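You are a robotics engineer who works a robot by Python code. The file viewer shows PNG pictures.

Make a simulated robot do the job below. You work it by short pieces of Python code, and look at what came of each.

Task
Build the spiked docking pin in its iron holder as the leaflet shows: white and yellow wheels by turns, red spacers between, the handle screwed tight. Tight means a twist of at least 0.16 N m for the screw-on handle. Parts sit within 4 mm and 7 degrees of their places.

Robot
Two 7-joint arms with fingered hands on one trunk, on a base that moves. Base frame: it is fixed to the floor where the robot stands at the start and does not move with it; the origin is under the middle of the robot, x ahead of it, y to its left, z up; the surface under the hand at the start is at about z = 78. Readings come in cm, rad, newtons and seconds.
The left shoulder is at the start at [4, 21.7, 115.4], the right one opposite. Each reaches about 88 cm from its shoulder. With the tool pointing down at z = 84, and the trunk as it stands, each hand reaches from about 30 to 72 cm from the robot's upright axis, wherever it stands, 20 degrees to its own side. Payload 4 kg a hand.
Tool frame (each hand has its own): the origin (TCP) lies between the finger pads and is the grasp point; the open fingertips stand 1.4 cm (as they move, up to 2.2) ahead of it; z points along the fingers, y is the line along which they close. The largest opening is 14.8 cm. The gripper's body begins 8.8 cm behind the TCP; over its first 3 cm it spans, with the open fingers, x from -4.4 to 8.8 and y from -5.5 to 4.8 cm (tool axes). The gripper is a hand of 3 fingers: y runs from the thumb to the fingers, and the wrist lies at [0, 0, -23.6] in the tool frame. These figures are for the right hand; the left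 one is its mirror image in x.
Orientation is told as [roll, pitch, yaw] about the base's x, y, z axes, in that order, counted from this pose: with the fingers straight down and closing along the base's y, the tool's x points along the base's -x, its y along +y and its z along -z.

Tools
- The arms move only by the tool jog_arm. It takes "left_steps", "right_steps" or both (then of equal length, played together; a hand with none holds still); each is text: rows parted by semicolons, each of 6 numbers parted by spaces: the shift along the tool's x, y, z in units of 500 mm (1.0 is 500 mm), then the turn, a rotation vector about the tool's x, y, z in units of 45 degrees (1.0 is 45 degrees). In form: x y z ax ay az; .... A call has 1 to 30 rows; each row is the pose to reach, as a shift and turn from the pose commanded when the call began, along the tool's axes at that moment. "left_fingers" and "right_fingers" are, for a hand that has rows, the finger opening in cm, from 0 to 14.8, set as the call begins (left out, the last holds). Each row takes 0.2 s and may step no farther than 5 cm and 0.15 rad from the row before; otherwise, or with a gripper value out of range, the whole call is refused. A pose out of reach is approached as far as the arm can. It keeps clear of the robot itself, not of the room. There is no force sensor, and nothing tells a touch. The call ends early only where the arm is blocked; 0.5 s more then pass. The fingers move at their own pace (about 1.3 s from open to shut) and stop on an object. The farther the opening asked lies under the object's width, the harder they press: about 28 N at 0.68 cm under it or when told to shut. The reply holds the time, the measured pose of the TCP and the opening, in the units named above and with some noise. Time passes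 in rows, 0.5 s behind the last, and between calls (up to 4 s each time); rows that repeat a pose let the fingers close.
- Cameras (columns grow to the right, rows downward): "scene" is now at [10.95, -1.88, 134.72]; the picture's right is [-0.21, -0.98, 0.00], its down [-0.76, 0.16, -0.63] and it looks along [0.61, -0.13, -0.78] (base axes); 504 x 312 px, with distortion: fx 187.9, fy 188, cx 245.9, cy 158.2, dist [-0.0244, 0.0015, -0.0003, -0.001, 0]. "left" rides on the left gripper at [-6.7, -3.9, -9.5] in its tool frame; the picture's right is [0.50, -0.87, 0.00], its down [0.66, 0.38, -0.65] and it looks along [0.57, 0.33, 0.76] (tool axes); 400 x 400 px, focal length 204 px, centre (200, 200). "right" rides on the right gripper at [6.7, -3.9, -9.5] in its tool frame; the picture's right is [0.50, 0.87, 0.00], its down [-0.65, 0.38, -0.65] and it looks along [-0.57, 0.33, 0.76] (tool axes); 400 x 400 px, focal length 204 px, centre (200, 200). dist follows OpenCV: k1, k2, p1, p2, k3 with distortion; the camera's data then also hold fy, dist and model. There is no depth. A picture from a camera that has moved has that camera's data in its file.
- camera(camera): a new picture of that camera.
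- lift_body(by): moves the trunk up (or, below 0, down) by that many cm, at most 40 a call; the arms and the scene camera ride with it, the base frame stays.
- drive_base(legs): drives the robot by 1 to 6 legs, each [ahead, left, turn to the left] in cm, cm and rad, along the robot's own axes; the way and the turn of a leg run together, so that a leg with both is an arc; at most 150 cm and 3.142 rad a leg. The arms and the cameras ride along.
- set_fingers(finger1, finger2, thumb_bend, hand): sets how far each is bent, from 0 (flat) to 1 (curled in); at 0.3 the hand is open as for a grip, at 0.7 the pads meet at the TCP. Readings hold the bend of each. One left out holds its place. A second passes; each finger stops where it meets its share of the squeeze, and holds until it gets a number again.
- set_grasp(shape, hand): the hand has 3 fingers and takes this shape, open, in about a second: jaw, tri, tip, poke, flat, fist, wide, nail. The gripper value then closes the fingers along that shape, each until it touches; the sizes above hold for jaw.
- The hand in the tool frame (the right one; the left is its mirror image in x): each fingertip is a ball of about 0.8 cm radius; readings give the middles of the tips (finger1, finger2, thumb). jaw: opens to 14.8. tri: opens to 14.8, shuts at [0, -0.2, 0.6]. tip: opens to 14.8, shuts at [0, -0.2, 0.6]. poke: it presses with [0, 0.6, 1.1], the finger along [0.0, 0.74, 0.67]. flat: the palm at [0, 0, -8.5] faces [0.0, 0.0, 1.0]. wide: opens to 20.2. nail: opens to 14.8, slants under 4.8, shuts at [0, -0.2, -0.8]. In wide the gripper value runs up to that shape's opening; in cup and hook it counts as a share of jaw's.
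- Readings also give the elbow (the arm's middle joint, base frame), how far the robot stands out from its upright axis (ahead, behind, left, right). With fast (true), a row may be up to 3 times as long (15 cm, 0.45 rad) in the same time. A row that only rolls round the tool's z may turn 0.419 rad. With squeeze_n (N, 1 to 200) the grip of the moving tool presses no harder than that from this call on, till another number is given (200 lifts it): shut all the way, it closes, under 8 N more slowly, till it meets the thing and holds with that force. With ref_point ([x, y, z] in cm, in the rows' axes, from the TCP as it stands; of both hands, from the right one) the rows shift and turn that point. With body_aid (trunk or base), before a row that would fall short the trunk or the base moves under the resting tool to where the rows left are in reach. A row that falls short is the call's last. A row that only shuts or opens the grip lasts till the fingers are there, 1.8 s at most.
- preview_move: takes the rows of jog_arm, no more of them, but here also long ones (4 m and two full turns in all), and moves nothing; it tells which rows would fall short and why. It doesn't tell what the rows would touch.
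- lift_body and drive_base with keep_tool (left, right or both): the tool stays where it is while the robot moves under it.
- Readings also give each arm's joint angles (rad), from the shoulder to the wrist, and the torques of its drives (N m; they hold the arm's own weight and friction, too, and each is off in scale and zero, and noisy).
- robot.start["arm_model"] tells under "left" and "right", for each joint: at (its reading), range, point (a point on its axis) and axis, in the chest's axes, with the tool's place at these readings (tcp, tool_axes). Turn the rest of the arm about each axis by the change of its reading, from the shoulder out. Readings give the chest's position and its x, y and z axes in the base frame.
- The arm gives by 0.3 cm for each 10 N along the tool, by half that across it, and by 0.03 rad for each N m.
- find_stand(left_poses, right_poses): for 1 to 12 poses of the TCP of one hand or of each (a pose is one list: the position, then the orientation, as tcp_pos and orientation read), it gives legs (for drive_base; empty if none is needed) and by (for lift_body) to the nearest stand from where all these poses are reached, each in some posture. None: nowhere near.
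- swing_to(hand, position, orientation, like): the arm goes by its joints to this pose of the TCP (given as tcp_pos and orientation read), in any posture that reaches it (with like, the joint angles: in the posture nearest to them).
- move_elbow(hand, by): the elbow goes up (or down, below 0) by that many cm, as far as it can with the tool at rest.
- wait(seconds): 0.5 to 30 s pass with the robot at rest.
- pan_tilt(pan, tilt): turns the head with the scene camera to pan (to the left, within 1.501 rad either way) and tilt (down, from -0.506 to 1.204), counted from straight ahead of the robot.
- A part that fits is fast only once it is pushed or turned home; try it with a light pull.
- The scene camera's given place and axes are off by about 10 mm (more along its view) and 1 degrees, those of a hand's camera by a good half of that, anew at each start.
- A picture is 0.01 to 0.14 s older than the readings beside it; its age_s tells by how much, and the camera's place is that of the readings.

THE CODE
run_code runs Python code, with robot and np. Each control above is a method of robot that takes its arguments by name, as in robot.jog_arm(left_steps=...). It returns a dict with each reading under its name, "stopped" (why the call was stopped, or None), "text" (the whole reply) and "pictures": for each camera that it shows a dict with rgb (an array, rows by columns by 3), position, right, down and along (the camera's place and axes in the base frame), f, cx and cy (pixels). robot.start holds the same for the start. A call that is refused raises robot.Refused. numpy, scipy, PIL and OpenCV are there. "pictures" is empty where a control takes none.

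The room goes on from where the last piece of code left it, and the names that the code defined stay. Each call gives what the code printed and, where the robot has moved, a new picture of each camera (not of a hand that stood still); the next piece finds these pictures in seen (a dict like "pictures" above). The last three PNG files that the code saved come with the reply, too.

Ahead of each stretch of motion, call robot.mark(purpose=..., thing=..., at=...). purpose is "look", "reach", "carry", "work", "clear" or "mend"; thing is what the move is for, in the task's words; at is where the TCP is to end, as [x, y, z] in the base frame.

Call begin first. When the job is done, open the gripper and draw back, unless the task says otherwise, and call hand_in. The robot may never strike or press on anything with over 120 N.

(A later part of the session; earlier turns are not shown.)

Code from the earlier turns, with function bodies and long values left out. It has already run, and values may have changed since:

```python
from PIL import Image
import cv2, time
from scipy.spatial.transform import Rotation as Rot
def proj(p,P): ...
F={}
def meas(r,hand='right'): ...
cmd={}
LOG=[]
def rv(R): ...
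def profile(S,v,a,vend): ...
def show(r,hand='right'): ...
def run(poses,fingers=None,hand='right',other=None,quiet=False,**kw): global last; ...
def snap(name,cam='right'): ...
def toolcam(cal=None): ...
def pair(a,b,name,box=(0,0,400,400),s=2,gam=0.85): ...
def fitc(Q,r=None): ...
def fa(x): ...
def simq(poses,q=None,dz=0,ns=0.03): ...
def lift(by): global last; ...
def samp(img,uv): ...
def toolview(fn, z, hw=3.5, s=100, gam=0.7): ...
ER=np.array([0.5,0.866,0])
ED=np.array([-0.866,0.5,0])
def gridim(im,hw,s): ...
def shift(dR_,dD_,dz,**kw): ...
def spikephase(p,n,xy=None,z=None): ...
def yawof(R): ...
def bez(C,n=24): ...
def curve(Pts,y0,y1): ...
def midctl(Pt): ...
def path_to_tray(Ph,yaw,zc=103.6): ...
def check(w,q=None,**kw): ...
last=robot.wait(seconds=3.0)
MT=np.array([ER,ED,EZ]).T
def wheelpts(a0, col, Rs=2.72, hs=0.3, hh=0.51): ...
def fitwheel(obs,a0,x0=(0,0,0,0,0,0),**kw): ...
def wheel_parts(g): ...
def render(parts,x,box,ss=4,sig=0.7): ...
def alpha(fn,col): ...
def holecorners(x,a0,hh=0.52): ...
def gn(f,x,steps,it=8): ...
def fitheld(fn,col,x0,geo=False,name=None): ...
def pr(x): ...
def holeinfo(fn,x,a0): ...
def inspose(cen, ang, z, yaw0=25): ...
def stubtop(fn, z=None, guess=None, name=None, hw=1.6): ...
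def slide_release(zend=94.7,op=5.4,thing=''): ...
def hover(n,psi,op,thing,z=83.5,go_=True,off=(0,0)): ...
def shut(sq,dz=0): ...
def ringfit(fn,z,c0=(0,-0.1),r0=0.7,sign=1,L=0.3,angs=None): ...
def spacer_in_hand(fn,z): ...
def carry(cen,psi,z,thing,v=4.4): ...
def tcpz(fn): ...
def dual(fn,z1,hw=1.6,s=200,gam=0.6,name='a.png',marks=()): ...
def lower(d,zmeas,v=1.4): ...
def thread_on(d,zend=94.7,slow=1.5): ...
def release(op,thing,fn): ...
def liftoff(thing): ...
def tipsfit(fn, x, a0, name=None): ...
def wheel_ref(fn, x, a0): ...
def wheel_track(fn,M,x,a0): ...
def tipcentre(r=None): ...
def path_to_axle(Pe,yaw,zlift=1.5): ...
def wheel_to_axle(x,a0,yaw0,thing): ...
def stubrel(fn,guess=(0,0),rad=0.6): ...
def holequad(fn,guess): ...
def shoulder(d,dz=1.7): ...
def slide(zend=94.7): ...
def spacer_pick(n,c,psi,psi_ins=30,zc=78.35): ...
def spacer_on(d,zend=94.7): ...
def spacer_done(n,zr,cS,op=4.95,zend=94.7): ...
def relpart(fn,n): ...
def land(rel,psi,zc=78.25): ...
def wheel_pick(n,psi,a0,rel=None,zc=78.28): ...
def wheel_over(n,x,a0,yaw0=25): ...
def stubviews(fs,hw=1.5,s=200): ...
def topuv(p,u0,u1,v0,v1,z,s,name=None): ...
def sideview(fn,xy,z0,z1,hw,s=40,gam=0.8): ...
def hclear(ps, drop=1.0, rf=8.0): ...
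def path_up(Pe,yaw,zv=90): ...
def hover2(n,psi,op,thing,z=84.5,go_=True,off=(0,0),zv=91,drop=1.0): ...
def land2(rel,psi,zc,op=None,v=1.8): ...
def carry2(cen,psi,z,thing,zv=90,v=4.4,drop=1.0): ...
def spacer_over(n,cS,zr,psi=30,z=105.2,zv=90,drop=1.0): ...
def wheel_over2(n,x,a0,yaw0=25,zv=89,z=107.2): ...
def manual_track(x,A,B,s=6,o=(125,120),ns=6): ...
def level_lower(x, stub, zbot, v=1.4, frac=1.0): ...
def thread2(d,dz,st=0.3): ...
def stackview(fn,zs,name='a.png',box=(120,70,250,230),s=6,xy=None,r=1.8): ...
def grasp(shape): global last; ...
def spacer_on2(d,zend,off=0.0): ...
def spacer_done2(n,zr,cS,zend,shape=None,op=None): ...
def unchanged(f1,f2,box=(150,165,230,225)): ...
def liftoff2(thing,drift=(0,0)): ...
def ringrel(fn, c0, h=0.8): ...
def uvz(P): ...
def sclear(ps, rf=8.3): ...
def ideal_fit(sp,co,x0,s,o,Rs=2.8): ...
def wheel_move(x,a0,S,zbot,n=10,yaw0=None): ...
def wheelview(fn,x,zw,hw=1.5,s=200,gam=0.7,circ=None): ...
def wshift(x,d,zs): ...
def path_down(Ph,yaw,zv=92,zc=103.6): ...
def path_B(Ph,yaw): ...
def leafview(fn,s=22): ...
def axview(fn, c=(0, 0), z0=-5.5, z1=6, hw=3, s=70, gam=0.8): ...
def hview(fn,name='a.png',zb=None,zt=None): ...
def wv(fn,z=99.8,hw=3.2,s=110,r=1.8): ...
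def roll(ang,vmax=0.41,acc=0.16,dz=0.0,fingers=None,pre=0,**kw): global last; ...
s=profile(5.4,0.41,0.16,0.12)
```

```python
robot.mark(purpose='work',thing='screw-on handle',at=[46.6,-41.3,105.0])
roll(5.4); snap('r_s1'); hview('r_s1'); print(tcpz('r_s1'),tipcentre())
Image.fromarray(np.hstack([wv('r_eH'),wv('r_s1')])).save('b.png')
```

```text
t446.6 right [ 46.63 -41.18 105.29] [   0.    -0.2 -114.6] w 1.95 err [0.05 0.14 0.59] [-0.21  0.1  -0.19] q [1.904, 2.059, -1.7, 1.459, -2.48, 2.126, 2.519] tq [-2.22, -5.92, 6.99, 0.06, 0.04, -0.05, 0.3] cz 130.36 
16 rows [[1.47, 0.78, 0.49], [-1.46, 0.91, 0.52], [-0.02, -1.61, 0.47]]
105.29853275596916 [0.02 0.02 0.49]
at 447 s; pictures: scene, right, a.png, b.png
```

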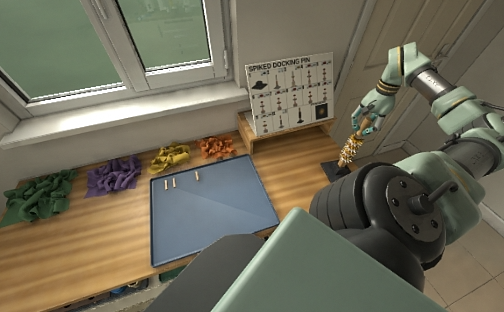

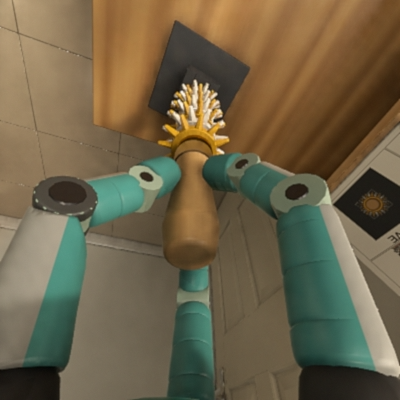

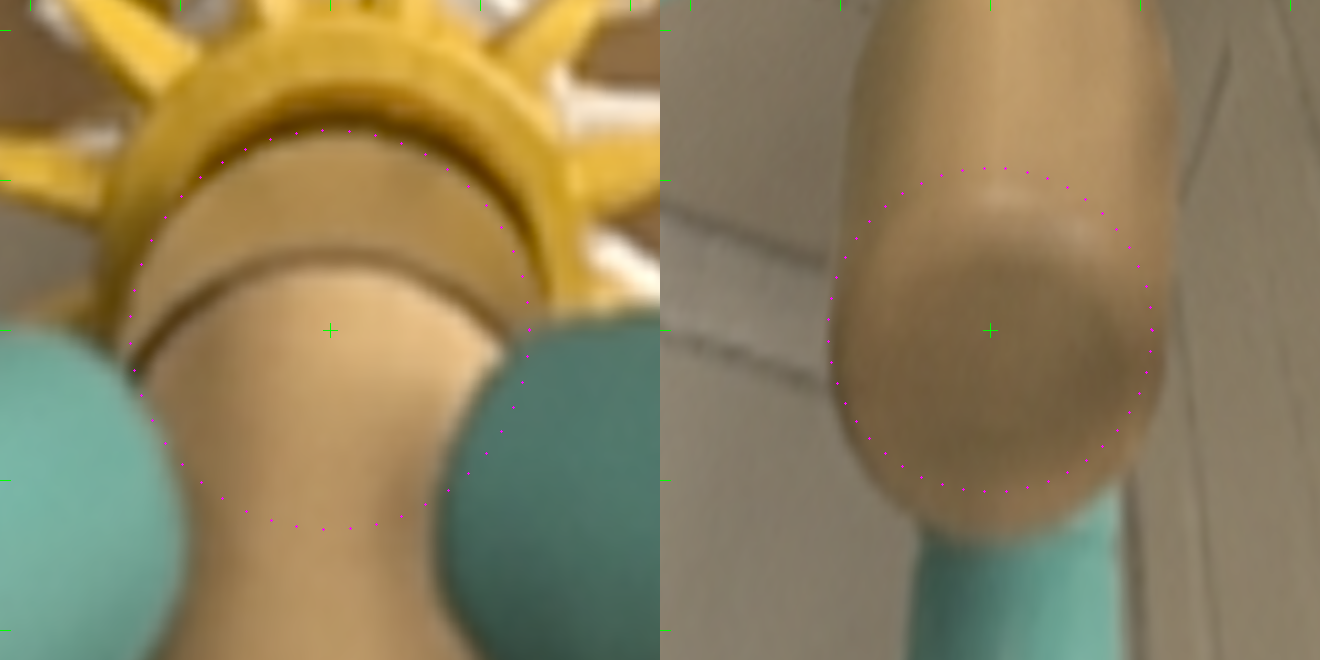

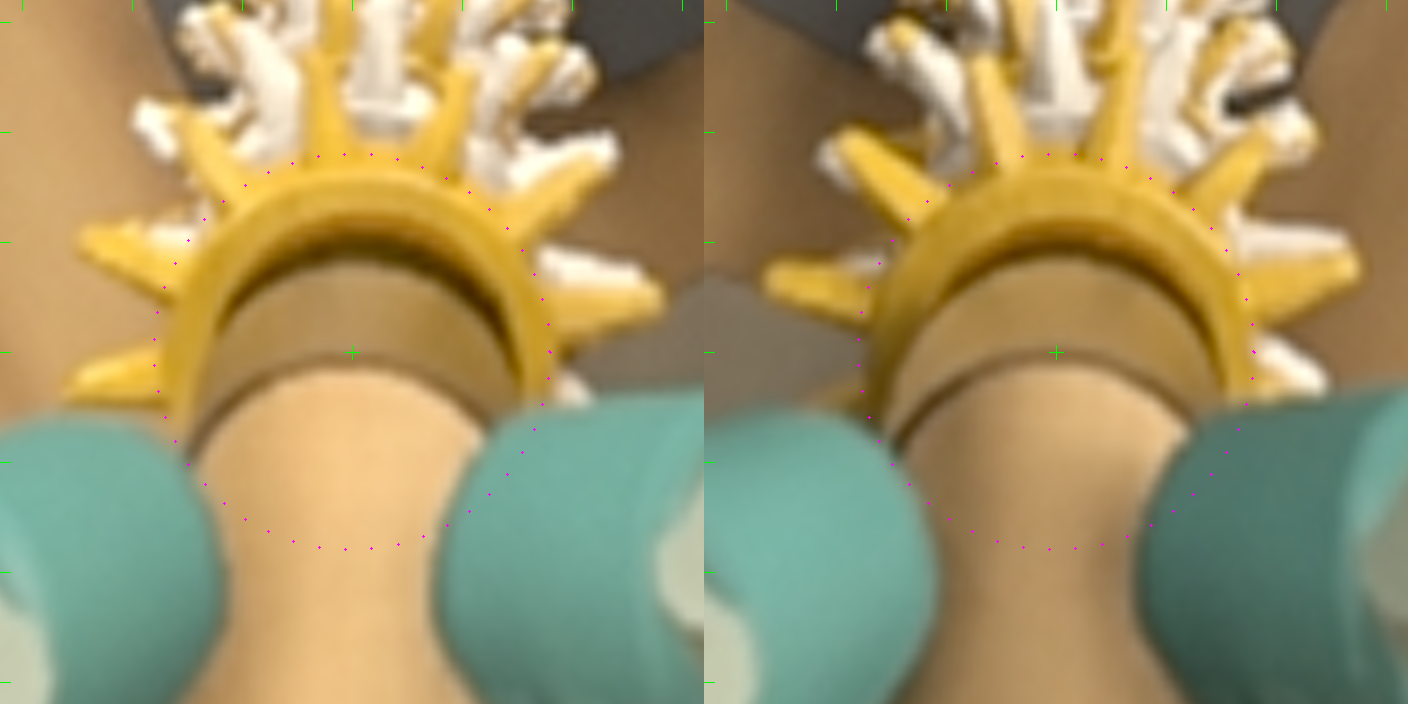

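```python
roll(-5.4,fingers=4.4,squeeze_n=12); snap('r_r1'); print(tcpz('r_r1'))
Image.fromarray(np.hstack([wv('r_eH'),wv('r_r1')])).save('b.png'); hview('r_r1',zb=tcpz('r_r1')-100.9,zt=tcpz('r_r1')-109.3)
```

```text
t450.2 right [ 46.59 -41.15 104.93] [   0.    -0.5 -165.1] w 4.42 err [0.01 0.17 0.23] [-0.13  0.5  -0.07] q [1.187, 2.044, -1.527, 1.463, -1.819, 1.545, -2.609] tq [-2.54, 6.37, 8.24, -2.08, 0.16, -0.19, 0.18] cz 130.34 
16 rows [[2.64, 1.49, 0.59], [-2.67, 1.5, 0.53], [-0.03, -3.07, 0.63]]
104.97066390913622
at 450 s; pictures: scene, right, b.png, a.png
```

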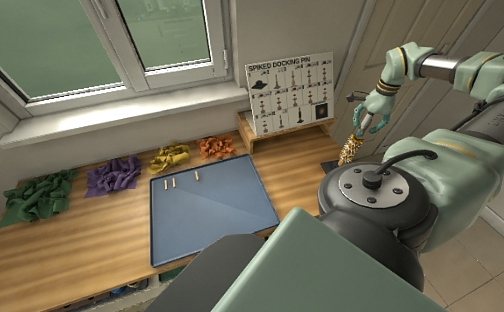

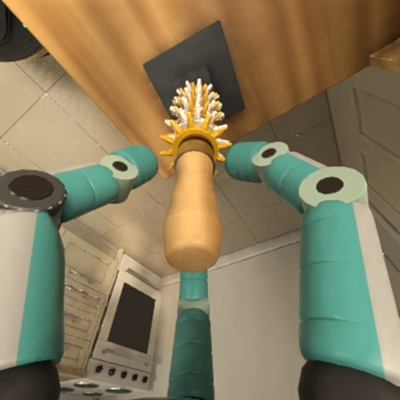

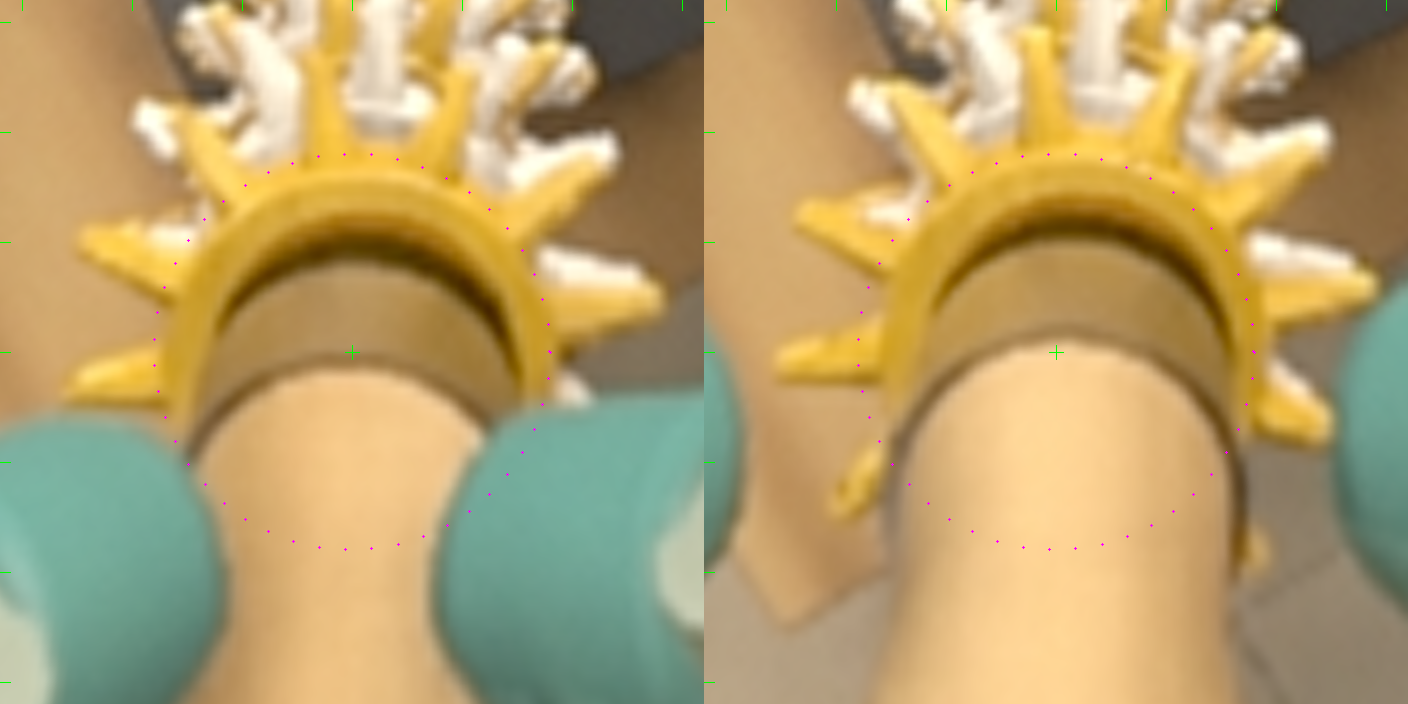

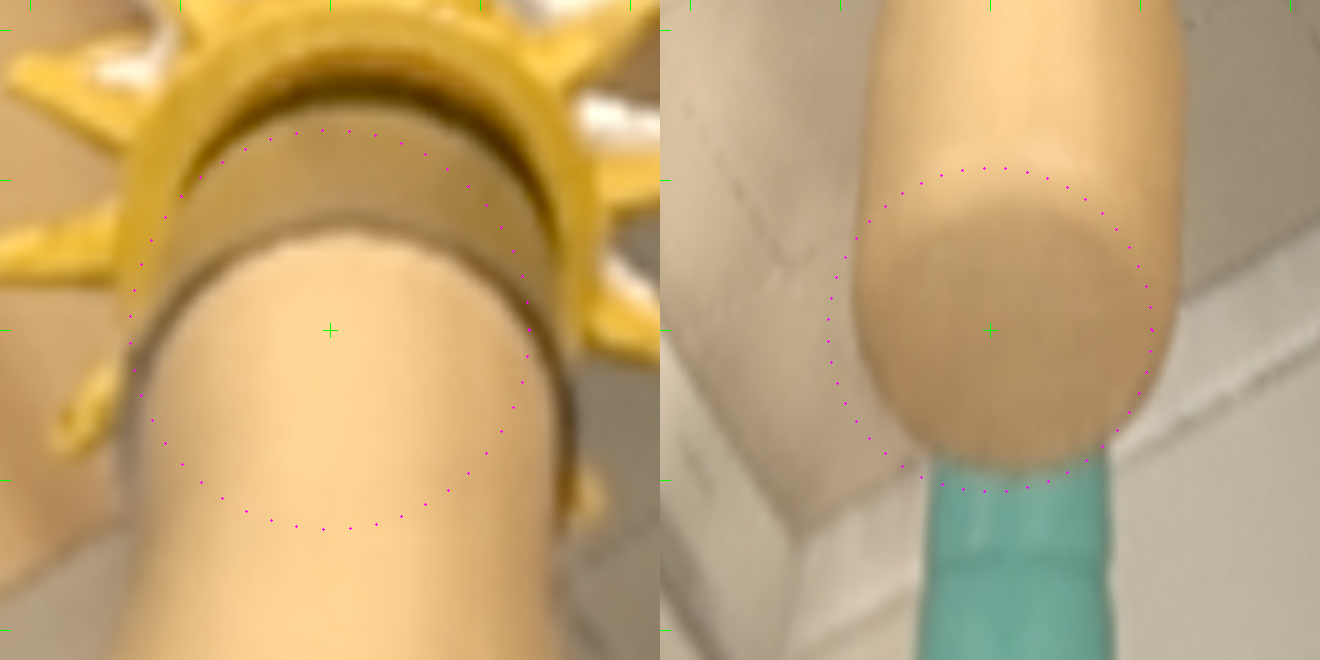

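```python
def stroke(ang=5.4,press=0.12,d=(0,0),sq=5,ask=1.2,vmax=0.41):
    global last
    P0,R0=cmd['right']; sh=d[0]*ER+d[1]*ED
    s=profile(ang,vmax,0.2,0.14)
    rws=[np.r_[sh/50,0,0,0],np.r_[(sh+[0,0,press])/50,0,0,0]]+[np.r_[(sh+[0,0,press])/50,0,0,a/(np.pi/4)] for a in s]
    r=robot.jog_arm(right_steps='; '.join(' '.join('%.6f'%z for z in w) for w in rws),right_fingers=ask,squeeze_n=sq); last=r
    cmd['right']=(P0+R0@(sh+[0,0,press]),R0@Rot.from_rotvec([0,0,ang]).as_matrix()); LOG.append((cmd['right'],{k:v for k,v in r.items() if k!='pictures'})); show(r); print(r['right_fingertips'])
    if r['stopped']: print(r['text']); raise RuntimeError('stopped')
    return r['right_joint torques'][6]
def gapstrip(fn,hw=1.0):
    im=toolview(fn,tcpz(fn)-100.0,3.0,150,0.8); return np.ascontiguousarray(im[100:520,300:600])
k=1
def cycle(d=(0,0),press=0.12):
    global k
    k+=1; t=stroke(d=d,press=press); snap('r_s%d'%k)
    if t>0.43: return False
    roll(-5.4,acc=0.2,fingers=4.2); snap('r_r%d'%k); return True
ok=cycle((0.12,-0.1)) and cycle()
Image.fromarray(np.hstack([gapstrip(f) for f in ['r_eH']+['r_r%d'%i for i in range(1,k+1) if 'r_r%d'%i in F]])).save('a.png')
```

```text
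t454.1 right [ 46.64 -41.27 104.84] [-2.000e-01 -1.000e-01 -1.144e+02] w 1.82 err [-0.1   0.06  0.26] [ 0.04  0.23 -0.02] q [1.869, 2.054, -1.702, 1.454, -2.433, 2.084, 2.545] tq [-1.49, -5.99, 8.16, 0.53, 0.13, -0.29, 0.22] cz 130.38 
[[1.55, 0.91, 0.61], [-1.5, 0.88, 0.58], [-0.02, -1.74, 0.59]]
t457.7 right [ 46.77 -41.2  104.84] [ 1.000e-01 -1.000e-01 -1.648e+02] w 4.12 err [0.03 0.13 0.26] [-0.09  0.1   0.16] q [1.182, 2.039, -1.531, 1.456, -1.806, 1.529, -2.609] tq [-2.33, 6.02, 7.33, -3.03, 0.13, -0.25, 0.21] cz 130.37 
16 rows [[2.5, 1.5, 0.63], [-2.48, 1.49, 0.57], [0.04, -2.9, 0.62]]
t462.0 right [ 46.72 -41.25 104.7 ] [  -0.2    0.3 -114.5] w 1.97 err [-0.02  0.08  0.24] [ 0.33  0.04 -0.08] q [1.887, 2.058, -1.716, 1.45, -2.436, 2.08, 2.541] tq [-1.45, -6.98, 8.47, 0.58, -0.04, -0.09, 0.4] cz 130.44 
[[1.53, 0.81, 0.6], [-1.44, 0.91, 0.59], [0.08, -1.7, 0.65]]
t465.6 right [ 46.83 -41.28 104.72] [ 1.000e-01 -2.000e-01 -1.648e+02] w 4.24 err [0.09 0.05 0.26] [-0.17  0.19  0.16] q [1.182, 2.037, -1.534, 1.454, -1.803, 1.525, -2.609] tq [-2.33, 5.63, 8.13, -3.18, 0.18, -0.21, 0.22] cz 130.43 
16 rows [[2.51, 1.38, 0.6], [-2.46, 1.48, 0.68], [0.02, -2.91, 0.66]]
at 466 s; pictures: scene, a.png
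```

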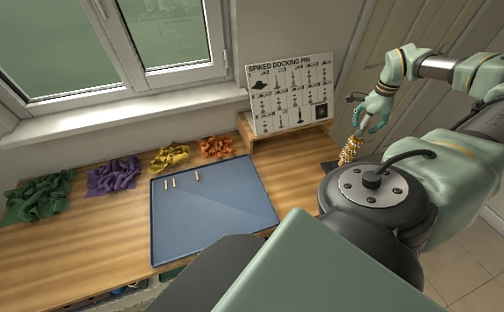

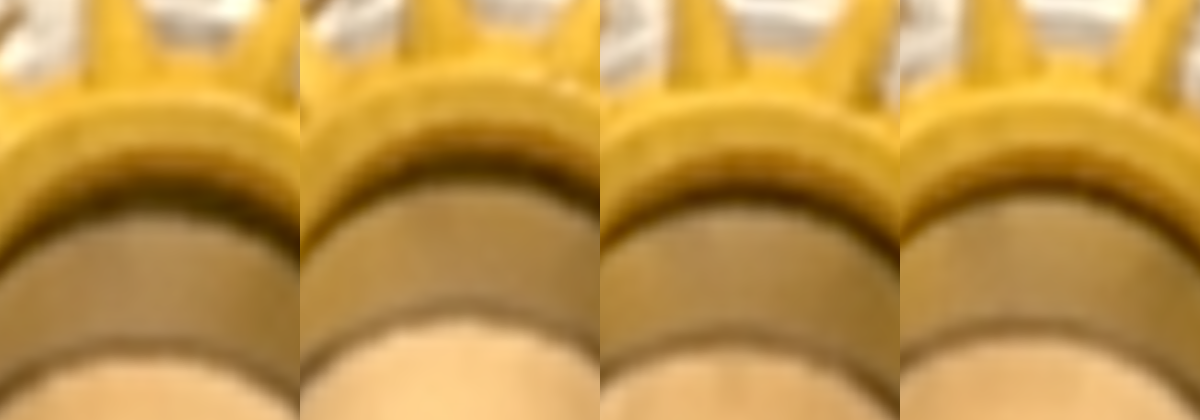

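```python
ok=cycle(press=0.1) and cycle(press=0.1); print(ok,k)
Image.fromarray(np.hstack([gapstrip(f) for f in ['r_r%d'%i for i in range(2,k+1) if 'r_r%d'%i in F]])).save('a.png')
Image.fromarray(np.hstack([gapstrip(f) for f in ['r_s%d'%i for i in range(1,k+1)]])).save('b.png')
```

```text
t469.9 right [ 46.74 -41.24 104.53] [   0.     0.2 -114.6] w 2.28 err [0.   0.09 0.17] [ 0.16 -0.07 -0.19] q [1.852, 2.056, -1.705, 1.452, -2.4, 2.051, 2.562] tq [-1.87, -5.92, 8.53, 0.05, 0.15, -0.14, 0.41] cz 130.38 
[[1.63, 0.96, 0.41], [-1.63, 0.78, 0.52], [0.05, -1.85, 0.42]]
t473.6 right [ 46.82 -41.22 104.72] [ 1.000e-01 -2.000e-01 -1.651e+02] w 4.11 err [0.08 0.11 0.36] [-0.1   0.15 -0.13] q [1.183, 2.037, -1.536, 1.456, -1.806, 1.525, -2.601] tq [-2.27, 5.5, 7.89, -2.87, 0.15, -0.22, 0.23] cz 130.35 
16 rows [[2.5, 1.48, 0.62], [-2.42, 1.48, 0.6], [-0.02, -2.91, 0.56]]
t478.2 right [ 46.68 -41.26 104.58] [  -0.2    0.2 -114.5] w 1.8 err [-0.06  0.07  0.32] [ 0.23  0.09 -0.08] q [1.843, 2.056, -1.712, 1.45, -2.386, 2.032, 2.573] tq [-1.27, -5.24, 8.73, 0.1, 0.07, -0.21, 0.32] cz 130.67 
[[1.43, 0.99, 0.58], [-1.59, 0.8, 0.6], [0.02, -1.6, 0.61]]
t481.9 right [ 46.75 -41.17 104.66] [   0.    -0.3 -165.2] w 4.1 err [0.01 0.16 0.4 ] [-0.07  0.28 -0.24] q [1.18, 2.037, -1.539, 1.456, -1.801, 1.52, -2.597] tq [-2.35, 6.08, 8.03, -2.17, 0.16, -0.26, 0.22] cz 130.36 
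16 rows [[2.52, 1.57, 0.61], [-2.54, 1.39, 0.66], [-0.03, -2.93, 0.49]]
True 5
at 482 s; pictures: scene, a.png, b.png
```

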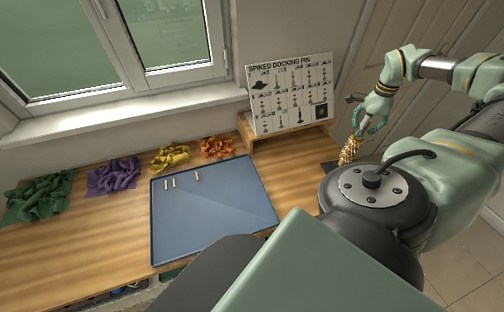

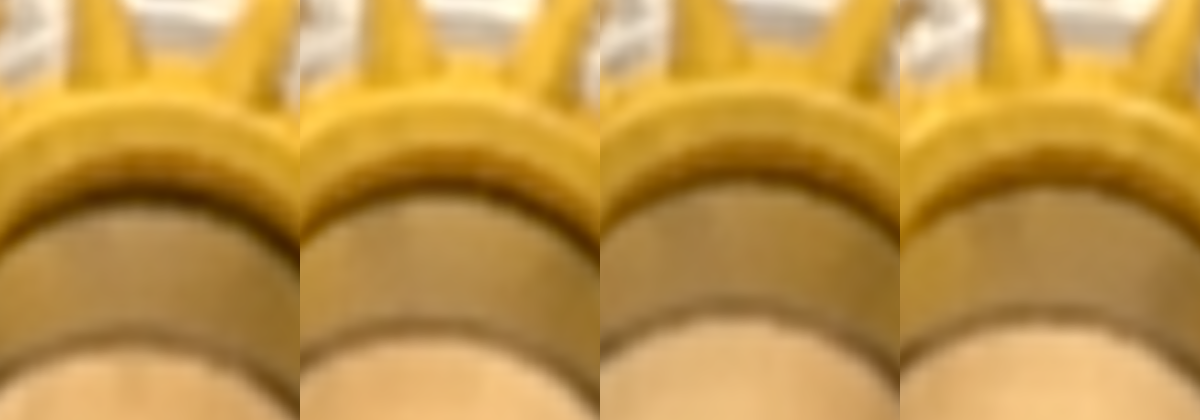

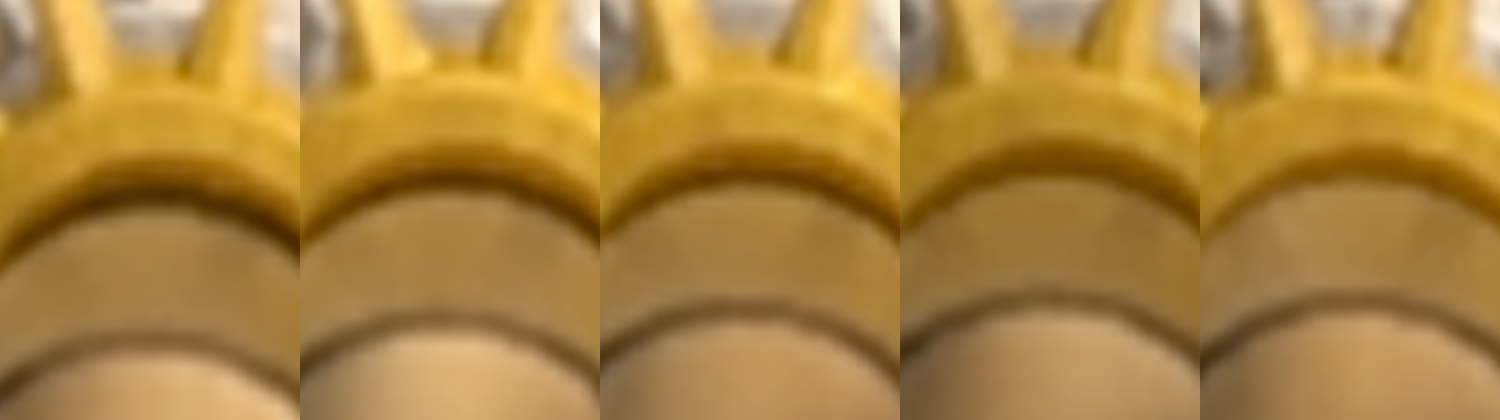

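```python
k+=1; t=stroke(press=0.1); snap('r_s%d'%k)
Image.fromarray(np.hstack([gapstrip(f) for f in ['r_s%d'%i for i in range(2,k+1)]])).save('b.png')
pair('r_s%d'%(k-1),'r_s%d'%k,'a.png',(120,10,280,290),3.2)
```

```text
t486.2 right [ 46.74 -41.16 104.42] [ 1.000e-01 -1.000e-01 -1.145e+02] w 2.02 err [0.   0.17 0.26] [-0.15 -0.06 -0.14] q [1.81, 2.056, -1.696, 1.461, -2.358, 2.009, 2.594] tq [-1.46, -4.52, 8.69, 0.3, 0.19, -0.14, 0.33] cz 130.3 
[[1.63, 0.88, 0.47], [-1.5, 0.93, 0.49], [0.0, -1.74, 0.64]]
at 486 s; pictures: scene, right, b.png, a.png
```

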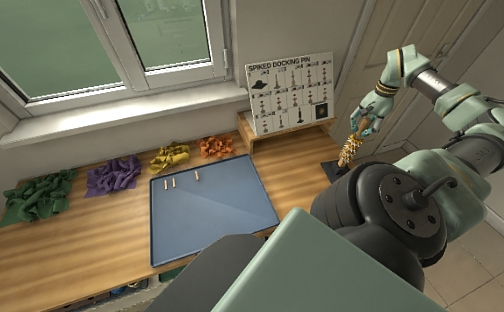

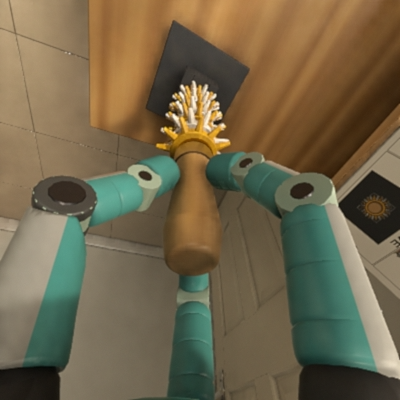

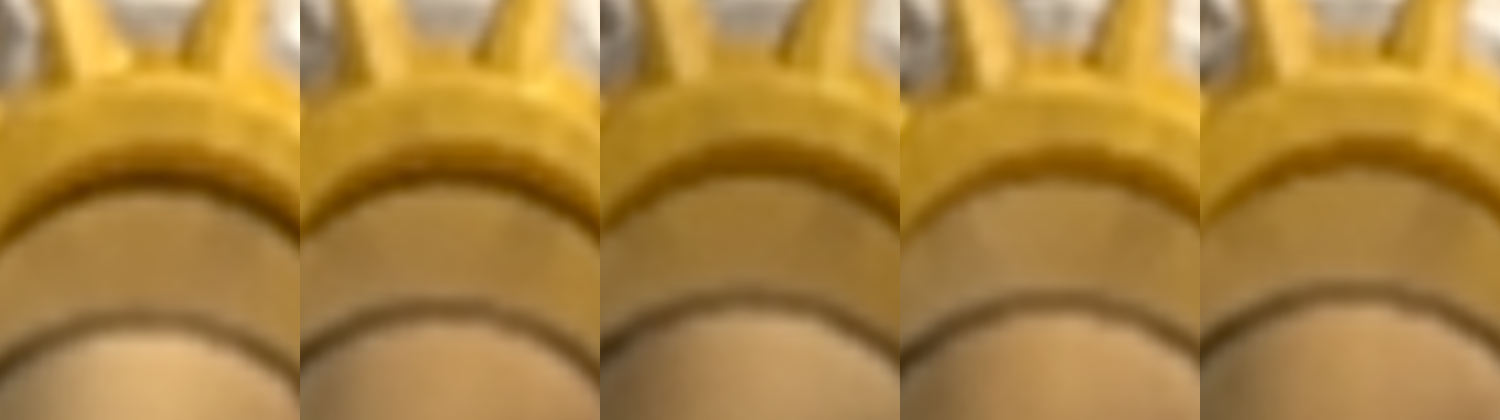

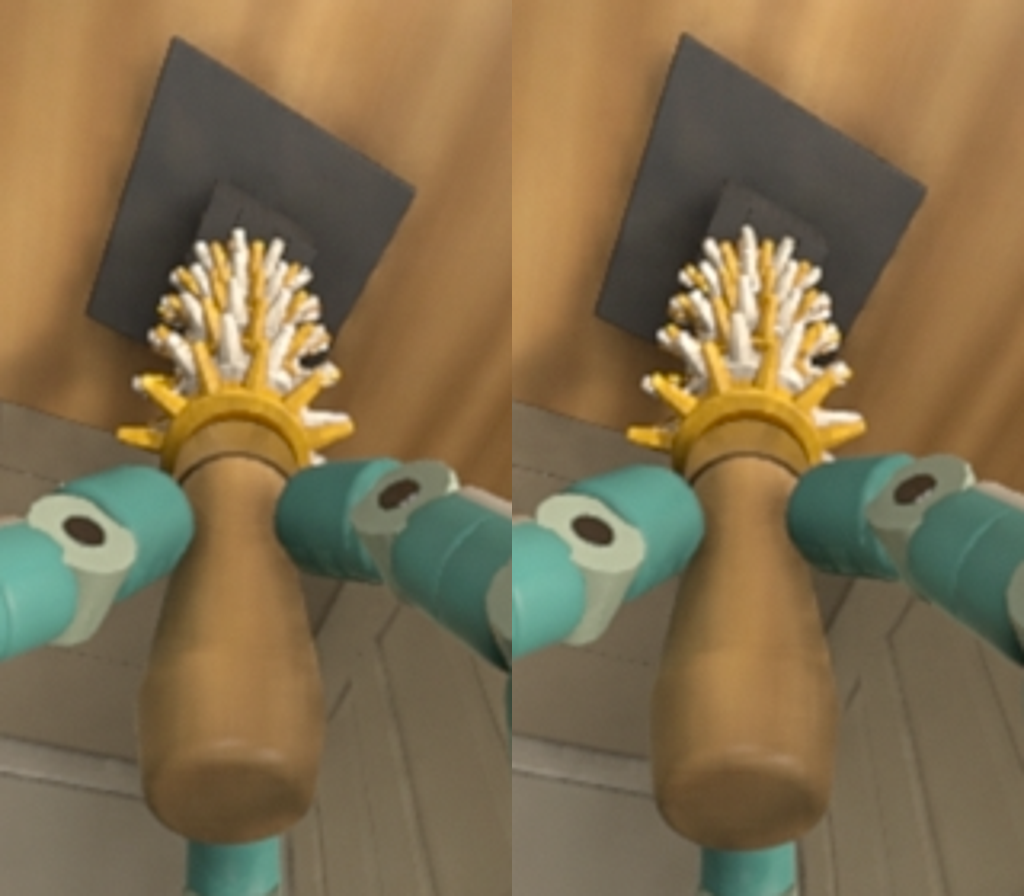

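```python
def handle_axis(fn,zt):
    # centre of the handle's top from its outline, by hand-free edge fit on the far half
    c,r,e=ringfit(fn,zt,(0.05,0.1),1.05,-1,0.35,np.arange(10,171,6)); return c,r,e
def grain(fn,c,zb,s=60):
    tc=toolcam(); hs=np.arange(3.6,8.2,1/s); rr=np.interp(hs,[1.3,2.8,6.8,8.4],[1.27,1.08,1.35,1.1]); an=np.radians(np.arange(-65,65.1,0.5)-90)
    Q=np.stack([c[0]+rr[:,None]*np.cos(an),c[1]+rr[:,None]*np.sin(an),np.broadcast_to((zb-hs)[:,None],(len(hs),len(an)))],-1)
    g=samp(np.float32(F[fn]['rgb']).sum(2),proj(tc,Q@MT.T)); g=np.log(g+1); return g-cv2.GaussianBlur(g,(0,0),14)
ims=[]
for i in range(1,k+1):
    f='r_s%d'%i; g=grain(f,(0.03,0.0),tcpz(f)-(100.9-0.1*i)); ims.append(np.uint8(np.clip(128+g*2200,0,255)))
ims2=[]
for i in range(1,k):
    f='r_r%d'%i; g=grain(f,(0.03,0.0),tcpz(f)-(100.9-0.1*i)); ims2.append(np.uint8(np.clip(128+g*2200,0,255)))
ims2.append(ims2[0]*0)
Image.fromarray(np.vstack([np.hstack(ims),np.hstack(ims2)])).save('a.png')
```

```text
Traceback (most recent call last):
  File "code204", line 11, in <module>
    f='r_s%d'%i; g=grain(f,(0.03,0.0),tcpz(f)-(100.9-0.1*i)); ims.append(np.uint8(np.clip(128+g*2200,0,255)))
                   ~~~~~^^^^^^^^^^^^^^^^^^^^^^^^^^^^^^^^^^^^
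  File "code204", line 8, in grain
    g=samp(np.float32(F[fn]['rgb']).sum(2),proj(tc,Q@MT.T)); g=np.log(g+1); return g-cv2.GaussianBlur(g,(0,0),14)
  File "code54", line 7, in samp
    return cv2.remap(img,uv.reshape(-1,1,2)[...,0].copy(),uv.reshape(-1,1,2)[...,1].copy(),cv2.INTER_CUBIC).reshape(sh+img.shape[2:])
           ~~~~~~~~~^^^^^^^^^^^^^^^^^^^^^^^^^^^^^^^^^^^^^^^^^^^^^^^^^^^^^^^^^^^^^^^^^^^^^^^^^^^^^^^^^^^^^^^
cv2.error: OpenCV(4.12.0) /io/opencv/modules/imgproc/src/imgwarp.cpp:1713: error: (-215:Assertion failed) dst.cols < SHRT_MAX && dst.rows < SHRT_MAX && src.cols < SHRT_MAX && src.rows < SHRT_MAX in function 'remap'
at 486 s; pictures: none, as the robot has not moved
```

```python
def grain(fn,c,zb,s=60):
    tc=toolcam(); hs=np.arange(3.6,8.2,1/s); rr=np.interp(hs,[1.3,2.8,6.8,8.4],[1.27,1.08,1.35,1.1]); an=np.radians(np.arange(-65,65.1,0.5)-90)
    Q=np.stack([c[0]+rr[:,None]*np.cos(an),c[1]+rr[:,None]*np.sin(an),np.broadcast_to((zb-hs)[:,None],(len(hs),len(an)))],-1)
    uv=proj(tc,Q@MT.T).astype(np.float32); g=cv2.remap(np.float32(F[fn]['rgb']).sum(2),uv[...,0].copy(),uv[...,1].copy(),cv2.INTER_CUBIC); g=np.log(g+1); return g-cv2.GaussianBlur(g,(0,0),14)
ims=[]
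for i in range(1,k+1):
    f='r_s%d'%i; g=grain(f,(0.03,0.0),tcpz(f)-(100.9-0.1*i)); ims.append(np.uint8(np.clip(128+g*2200,0,255)))
ims2=[]
for i in range(1,k):
    f='r_r%d'%i; g=grain(f,(0.03,0.0),tcpz(f)-(100.9-0.1*i)); ims2.append(np.uint8(np.clip(128+g*2200,0,255)))
ims2.append(ims2[0]*0)
Image.fromarray(np.vstack([np.hstack(ims),np.hstack(ims2)])).save('a.png')
```

```text
at 486 s; pictures: a.png
```

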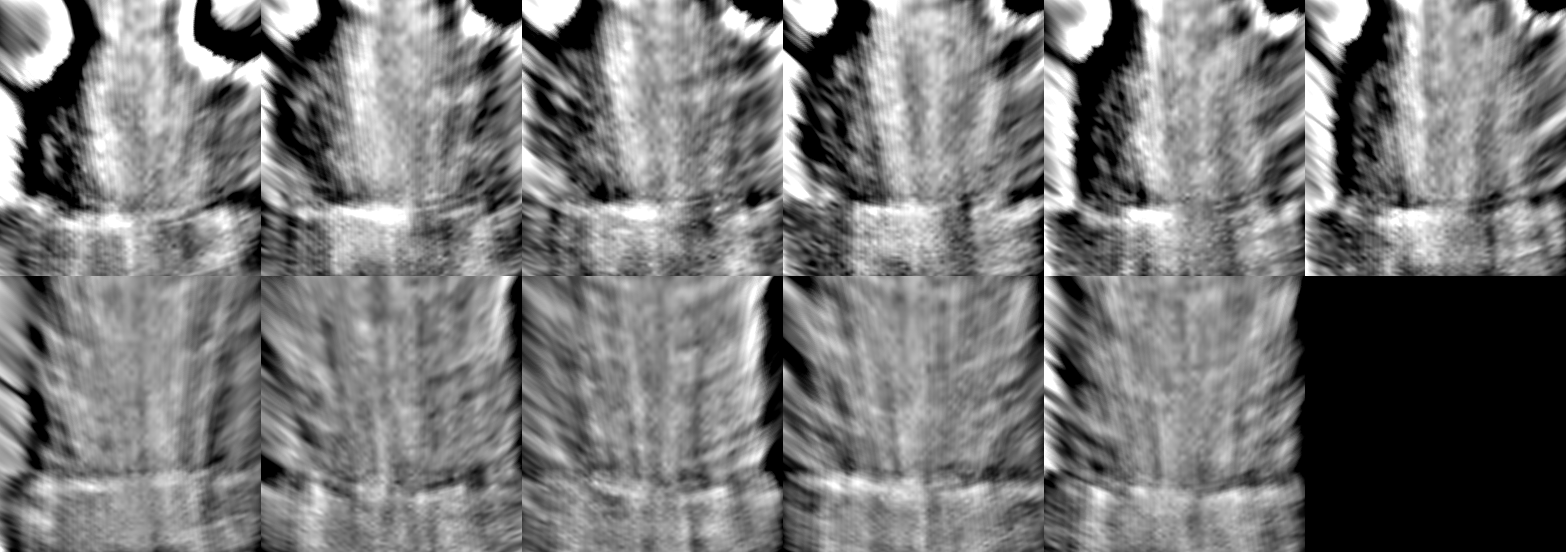

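```python
def tighten(ang,sq,n=4,hold=2,ask=1.2):
    global last
    P0,R0=cmd['right']; al=[0]*hold+list(np.linspace(0,ang,n+1)[1:])
    r=robot.jog_arm(right_steps='; '.join('0 0 0 0 0 %.6f'%(a/(np.pi/4)) for a in al),right_fingers=ask,squeeze_n=sq); last=r
    cmd['right']=(P0,R0@Rot.from_rotvec([0,0,ang]).as_matrix()); LOG.append((cmd['right'],{k:v for k,v in r.items() if k!='pictures'})); show(r); print(r['right_fingertips'])
    if r['stopped']: print(r['text'])
    return r['right_joint torques'][6]
idle=[r['right_joint torques'][6] for c_,r in LOG[-90:-14]]; print('idle',np.mean(idle),np.std(idle))
robot.mark(purpose='work',thing='screw-on handle',at=[46.7,-41.3,104.4])
tighten(0.2,15,hold=1); snap('r_t1'); pair('r_s6','r_t1','a.png',(120,10,280,290),3.2)
```

```text
idle 0.2743421052631579 0.0509213926277239
t488.2 right [ 46.73 -41.27 104.4 ] [-1.000e-01  0.000e+00 -1.254e+02] w 2.0 err [-0.01  0.06  0.24] [0.03 0.05 0.49] q [1.88, 2.058, -1.726, 1.452, -2.419, 2.058, 2.749] tq [-1.67, -6.02, 9.45, 1.09, 0.16, -0.11, 0.4] cz 130.55 
[[1.54, 0.75, 0.47], [-1.27, 0.91, 0.43], [0.05, -1.63, 0.54]]
at 488 s; pictures: scene, right, a.png
```

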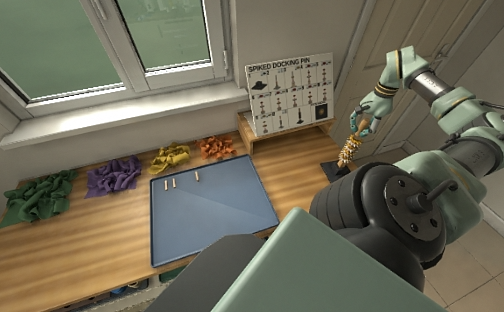

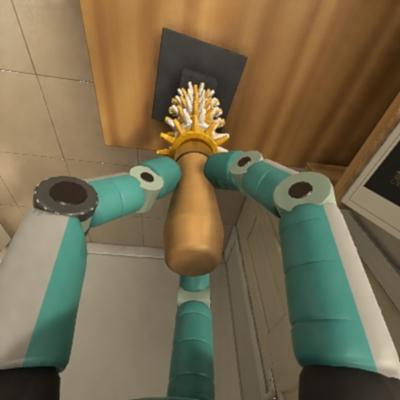

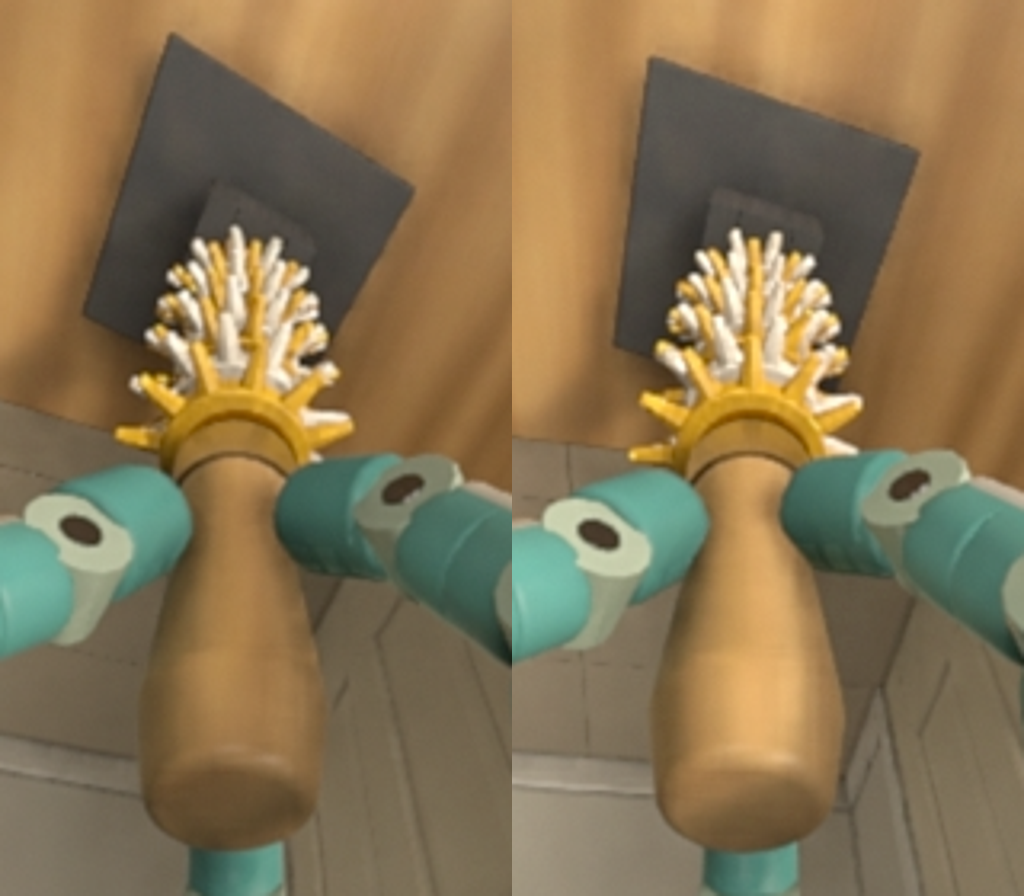

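```python
def tq(n=4):
    global last
    o=[]
    for i in range(n):
        r=robot.wait(seconds=0.5); last=r; P,R=meas(r); o.append([r['right_joint torques'][6],np.degrees(rv(R@cmd['right'][1].T))[2]])
    o=np.array(o); print('tq7',o[:,0],'mean over idle',round(o[:,0].mean()-0.274,3),'yaw lag',np.round(o[:,1],2)); return o[:,0].mean()-0.274
tq(5)
for c_,r in LOG[-16:]: print(round(r['right_joint angles'][6],2),r['right_joint torques'][6],r['right_gripper_width'])
```

```text
tq7 [0.39 0.52 0.47 0.44 0.44] mean over idle 0.178 yaw lag [0.49 0.49 0.49 0.49 0.49]
-2.72 0.27 1.84
-2.71 0.26 1.89
-2.71 0.26 1.9
-2.71 0.31 1.94
2.52 0.3 1.95
-2.61 0.18 4.42
2.54 0.22 1.82
-2.61 0.21 4.12
2.54 0.4 1.97
-2.61 0.22 4.24
2.56 0.41 2.28
-2.6 0.23 4.11
2.57 0.32 1.8
-2.6 0.22 4.1
2.59 0.33 2.02
2.75 0.4 2.0
at 491 s; pictures: scene
```

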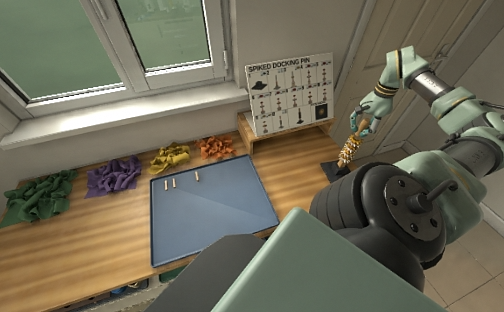

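```python
tighten(0.17,26,n=3,hold=1); snap('r_t2'); tq(3); pair('r_t1','r_t2','a.png',(120,10,280,290),3.2)
```

```text
t492.2 right [ 46.73 -41.3  104.4 ] [  -0.2    0.  -135.4] w 2.0 err [-0.01  0.03  0.24] [0.12 0.12 0.21] q [1.901, 2.058, -1.73, 1.454, -2.445, 2.079, 2.909] tq [-0.29, -8.02, 11.18, 1.54, 0.14, -0.16, 0.6] cz 130.55 
[[1.5, 0.8, 0.51], [-1.36, 0.78, 0.44], [-0.02, -1.44, 0.5]]
tq7 [0.57 0.53 0.56] mean over idle 0.279 yaw lag [0.21 0.32 0.21]
at 494 s; pictures: scene, right, a.png
```

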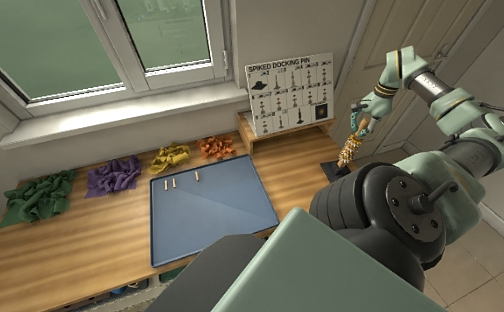

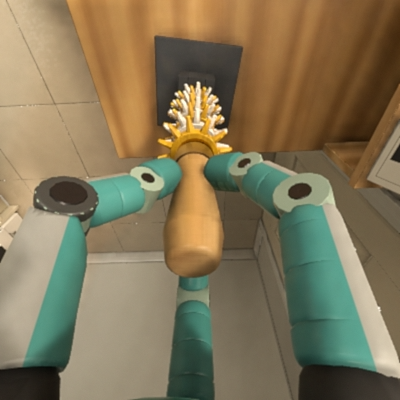

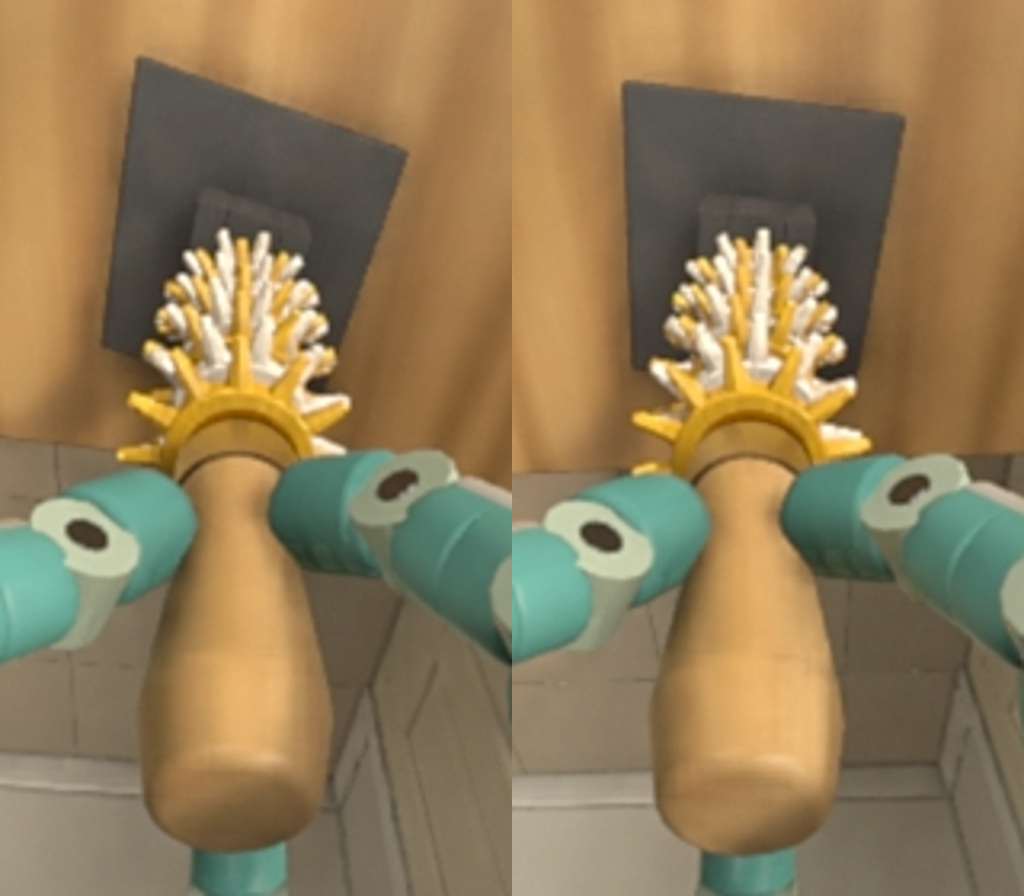

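```python
P0,R0=cmd['right']; robot.mark(purpose='work',thing='screw-on handle',at=[46.7,-41.3,107.3])
ps=[(P0+[0,0,2.95*t],R0@Rot.from_rotvec([0,0,-0.6*t]).as_matrix()) for t in (0.02,0.14,0.37,0.61,0.85,1.0)]
run(ps,fingers=4.4); snap('r_t3'); z=tcpz('r_t3'); hview('r_t3',zb=z-100.25,zt=z-108.65); print(handle_axis('r_t3',z-108.65))
```

```text
t495.5 right [ 46.84 -41.27 107.5 ] [   0.     0.  -101.2] w 4.35 err [0.1  0.06 0.39] [0.   0.   0.03] q [1.721, 2.042, -1.592, 1.454, -2.346, 2.061, 2.335] tq [-2.87, -3.74, 8.65, -0.6, 0.14, -0.11, 0.22] cz 130.73 
(array([-0.0963687 ,  0.28541429]), np.float64(1.064216092811231), np.float64(0.015096933581844718))
at 495 s; pictures: scene, right, a.png
```

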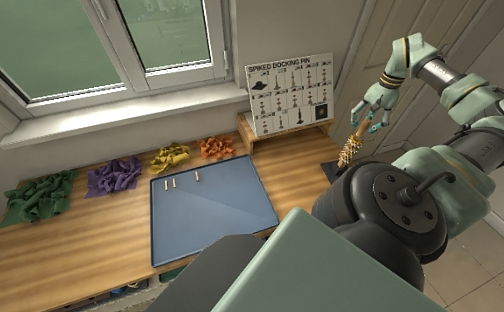

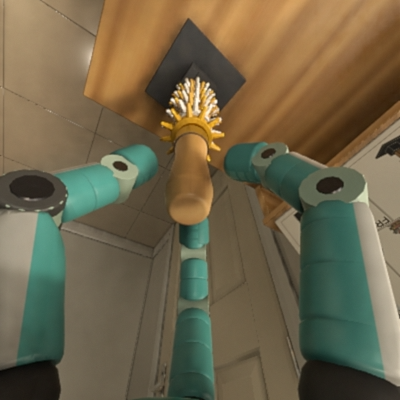

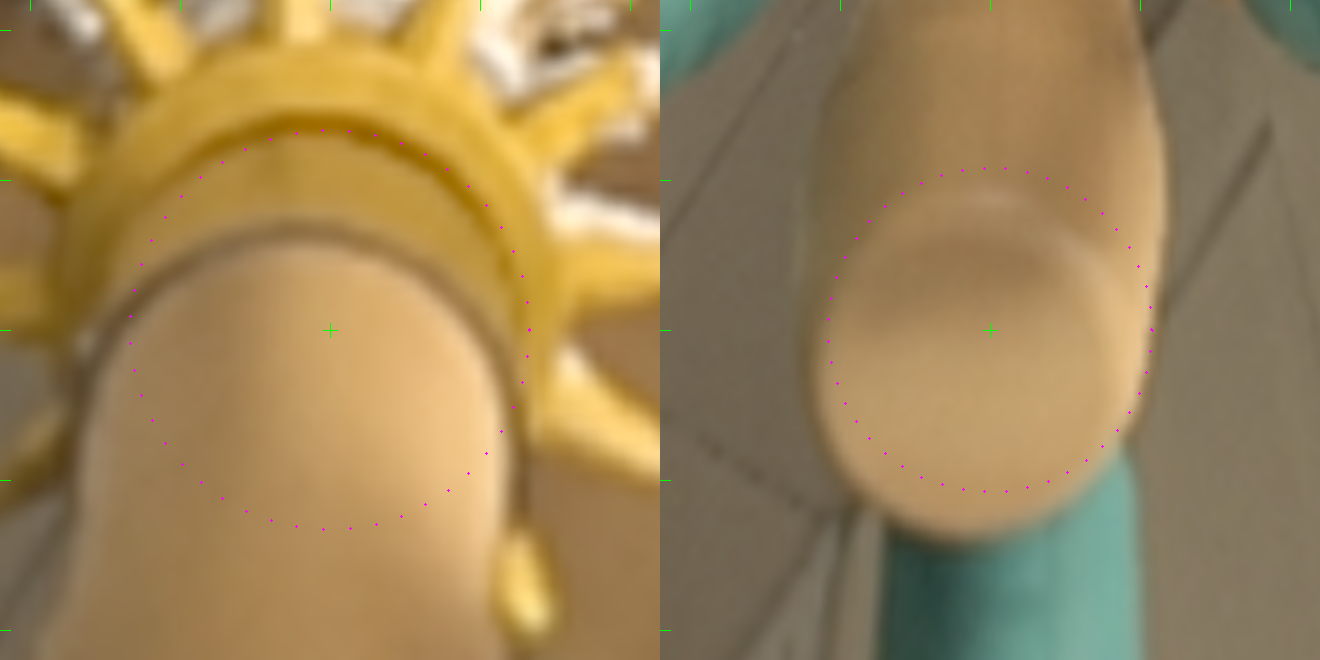

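```python
P0,R0=cmd['right']; sh=-0.1*ER+0.15*ED+np.array([0,0,0.1])
al=[0,0,0.05,0.11,0.17,0.22,0.26]
run([(P0+R0@sh,R0@Rot.from_rotvec([0,0,a]).as_matrix()) for a in al],fingers=1.4,squeeze_n=28); print(last['right_fingertips']); snap('r_t4'); tq(3); pair('r_t3','r_t4','a.png',(120,10,280,290),3.2)
```

```text
t497.4 right [ 46.61 -41.47 107.36] [-1.000e-01  1.000e-01 -1.156e+02] w 2.08 err [-0.08  0.04  0.35] [0.13 0.   0.55] q [1.787, 2.044, -1.616, 1.449, -2.407, 2.108, 2.546] tq [-0.91, -5.03, 9.93, -0.23, 0.09, -0.37, 0.51] cz 130.78 
[[1.89, 0.56, 0.62], [-1.26, 1.11, 0.48], [0.01, -1.69, 0.58]]
tq7 [0.51 0.58 0.67] mean over idle 0.313 yaw lag [0.67 0.84 0.84]
at 499 s; pictures: scene, right, a.png
```

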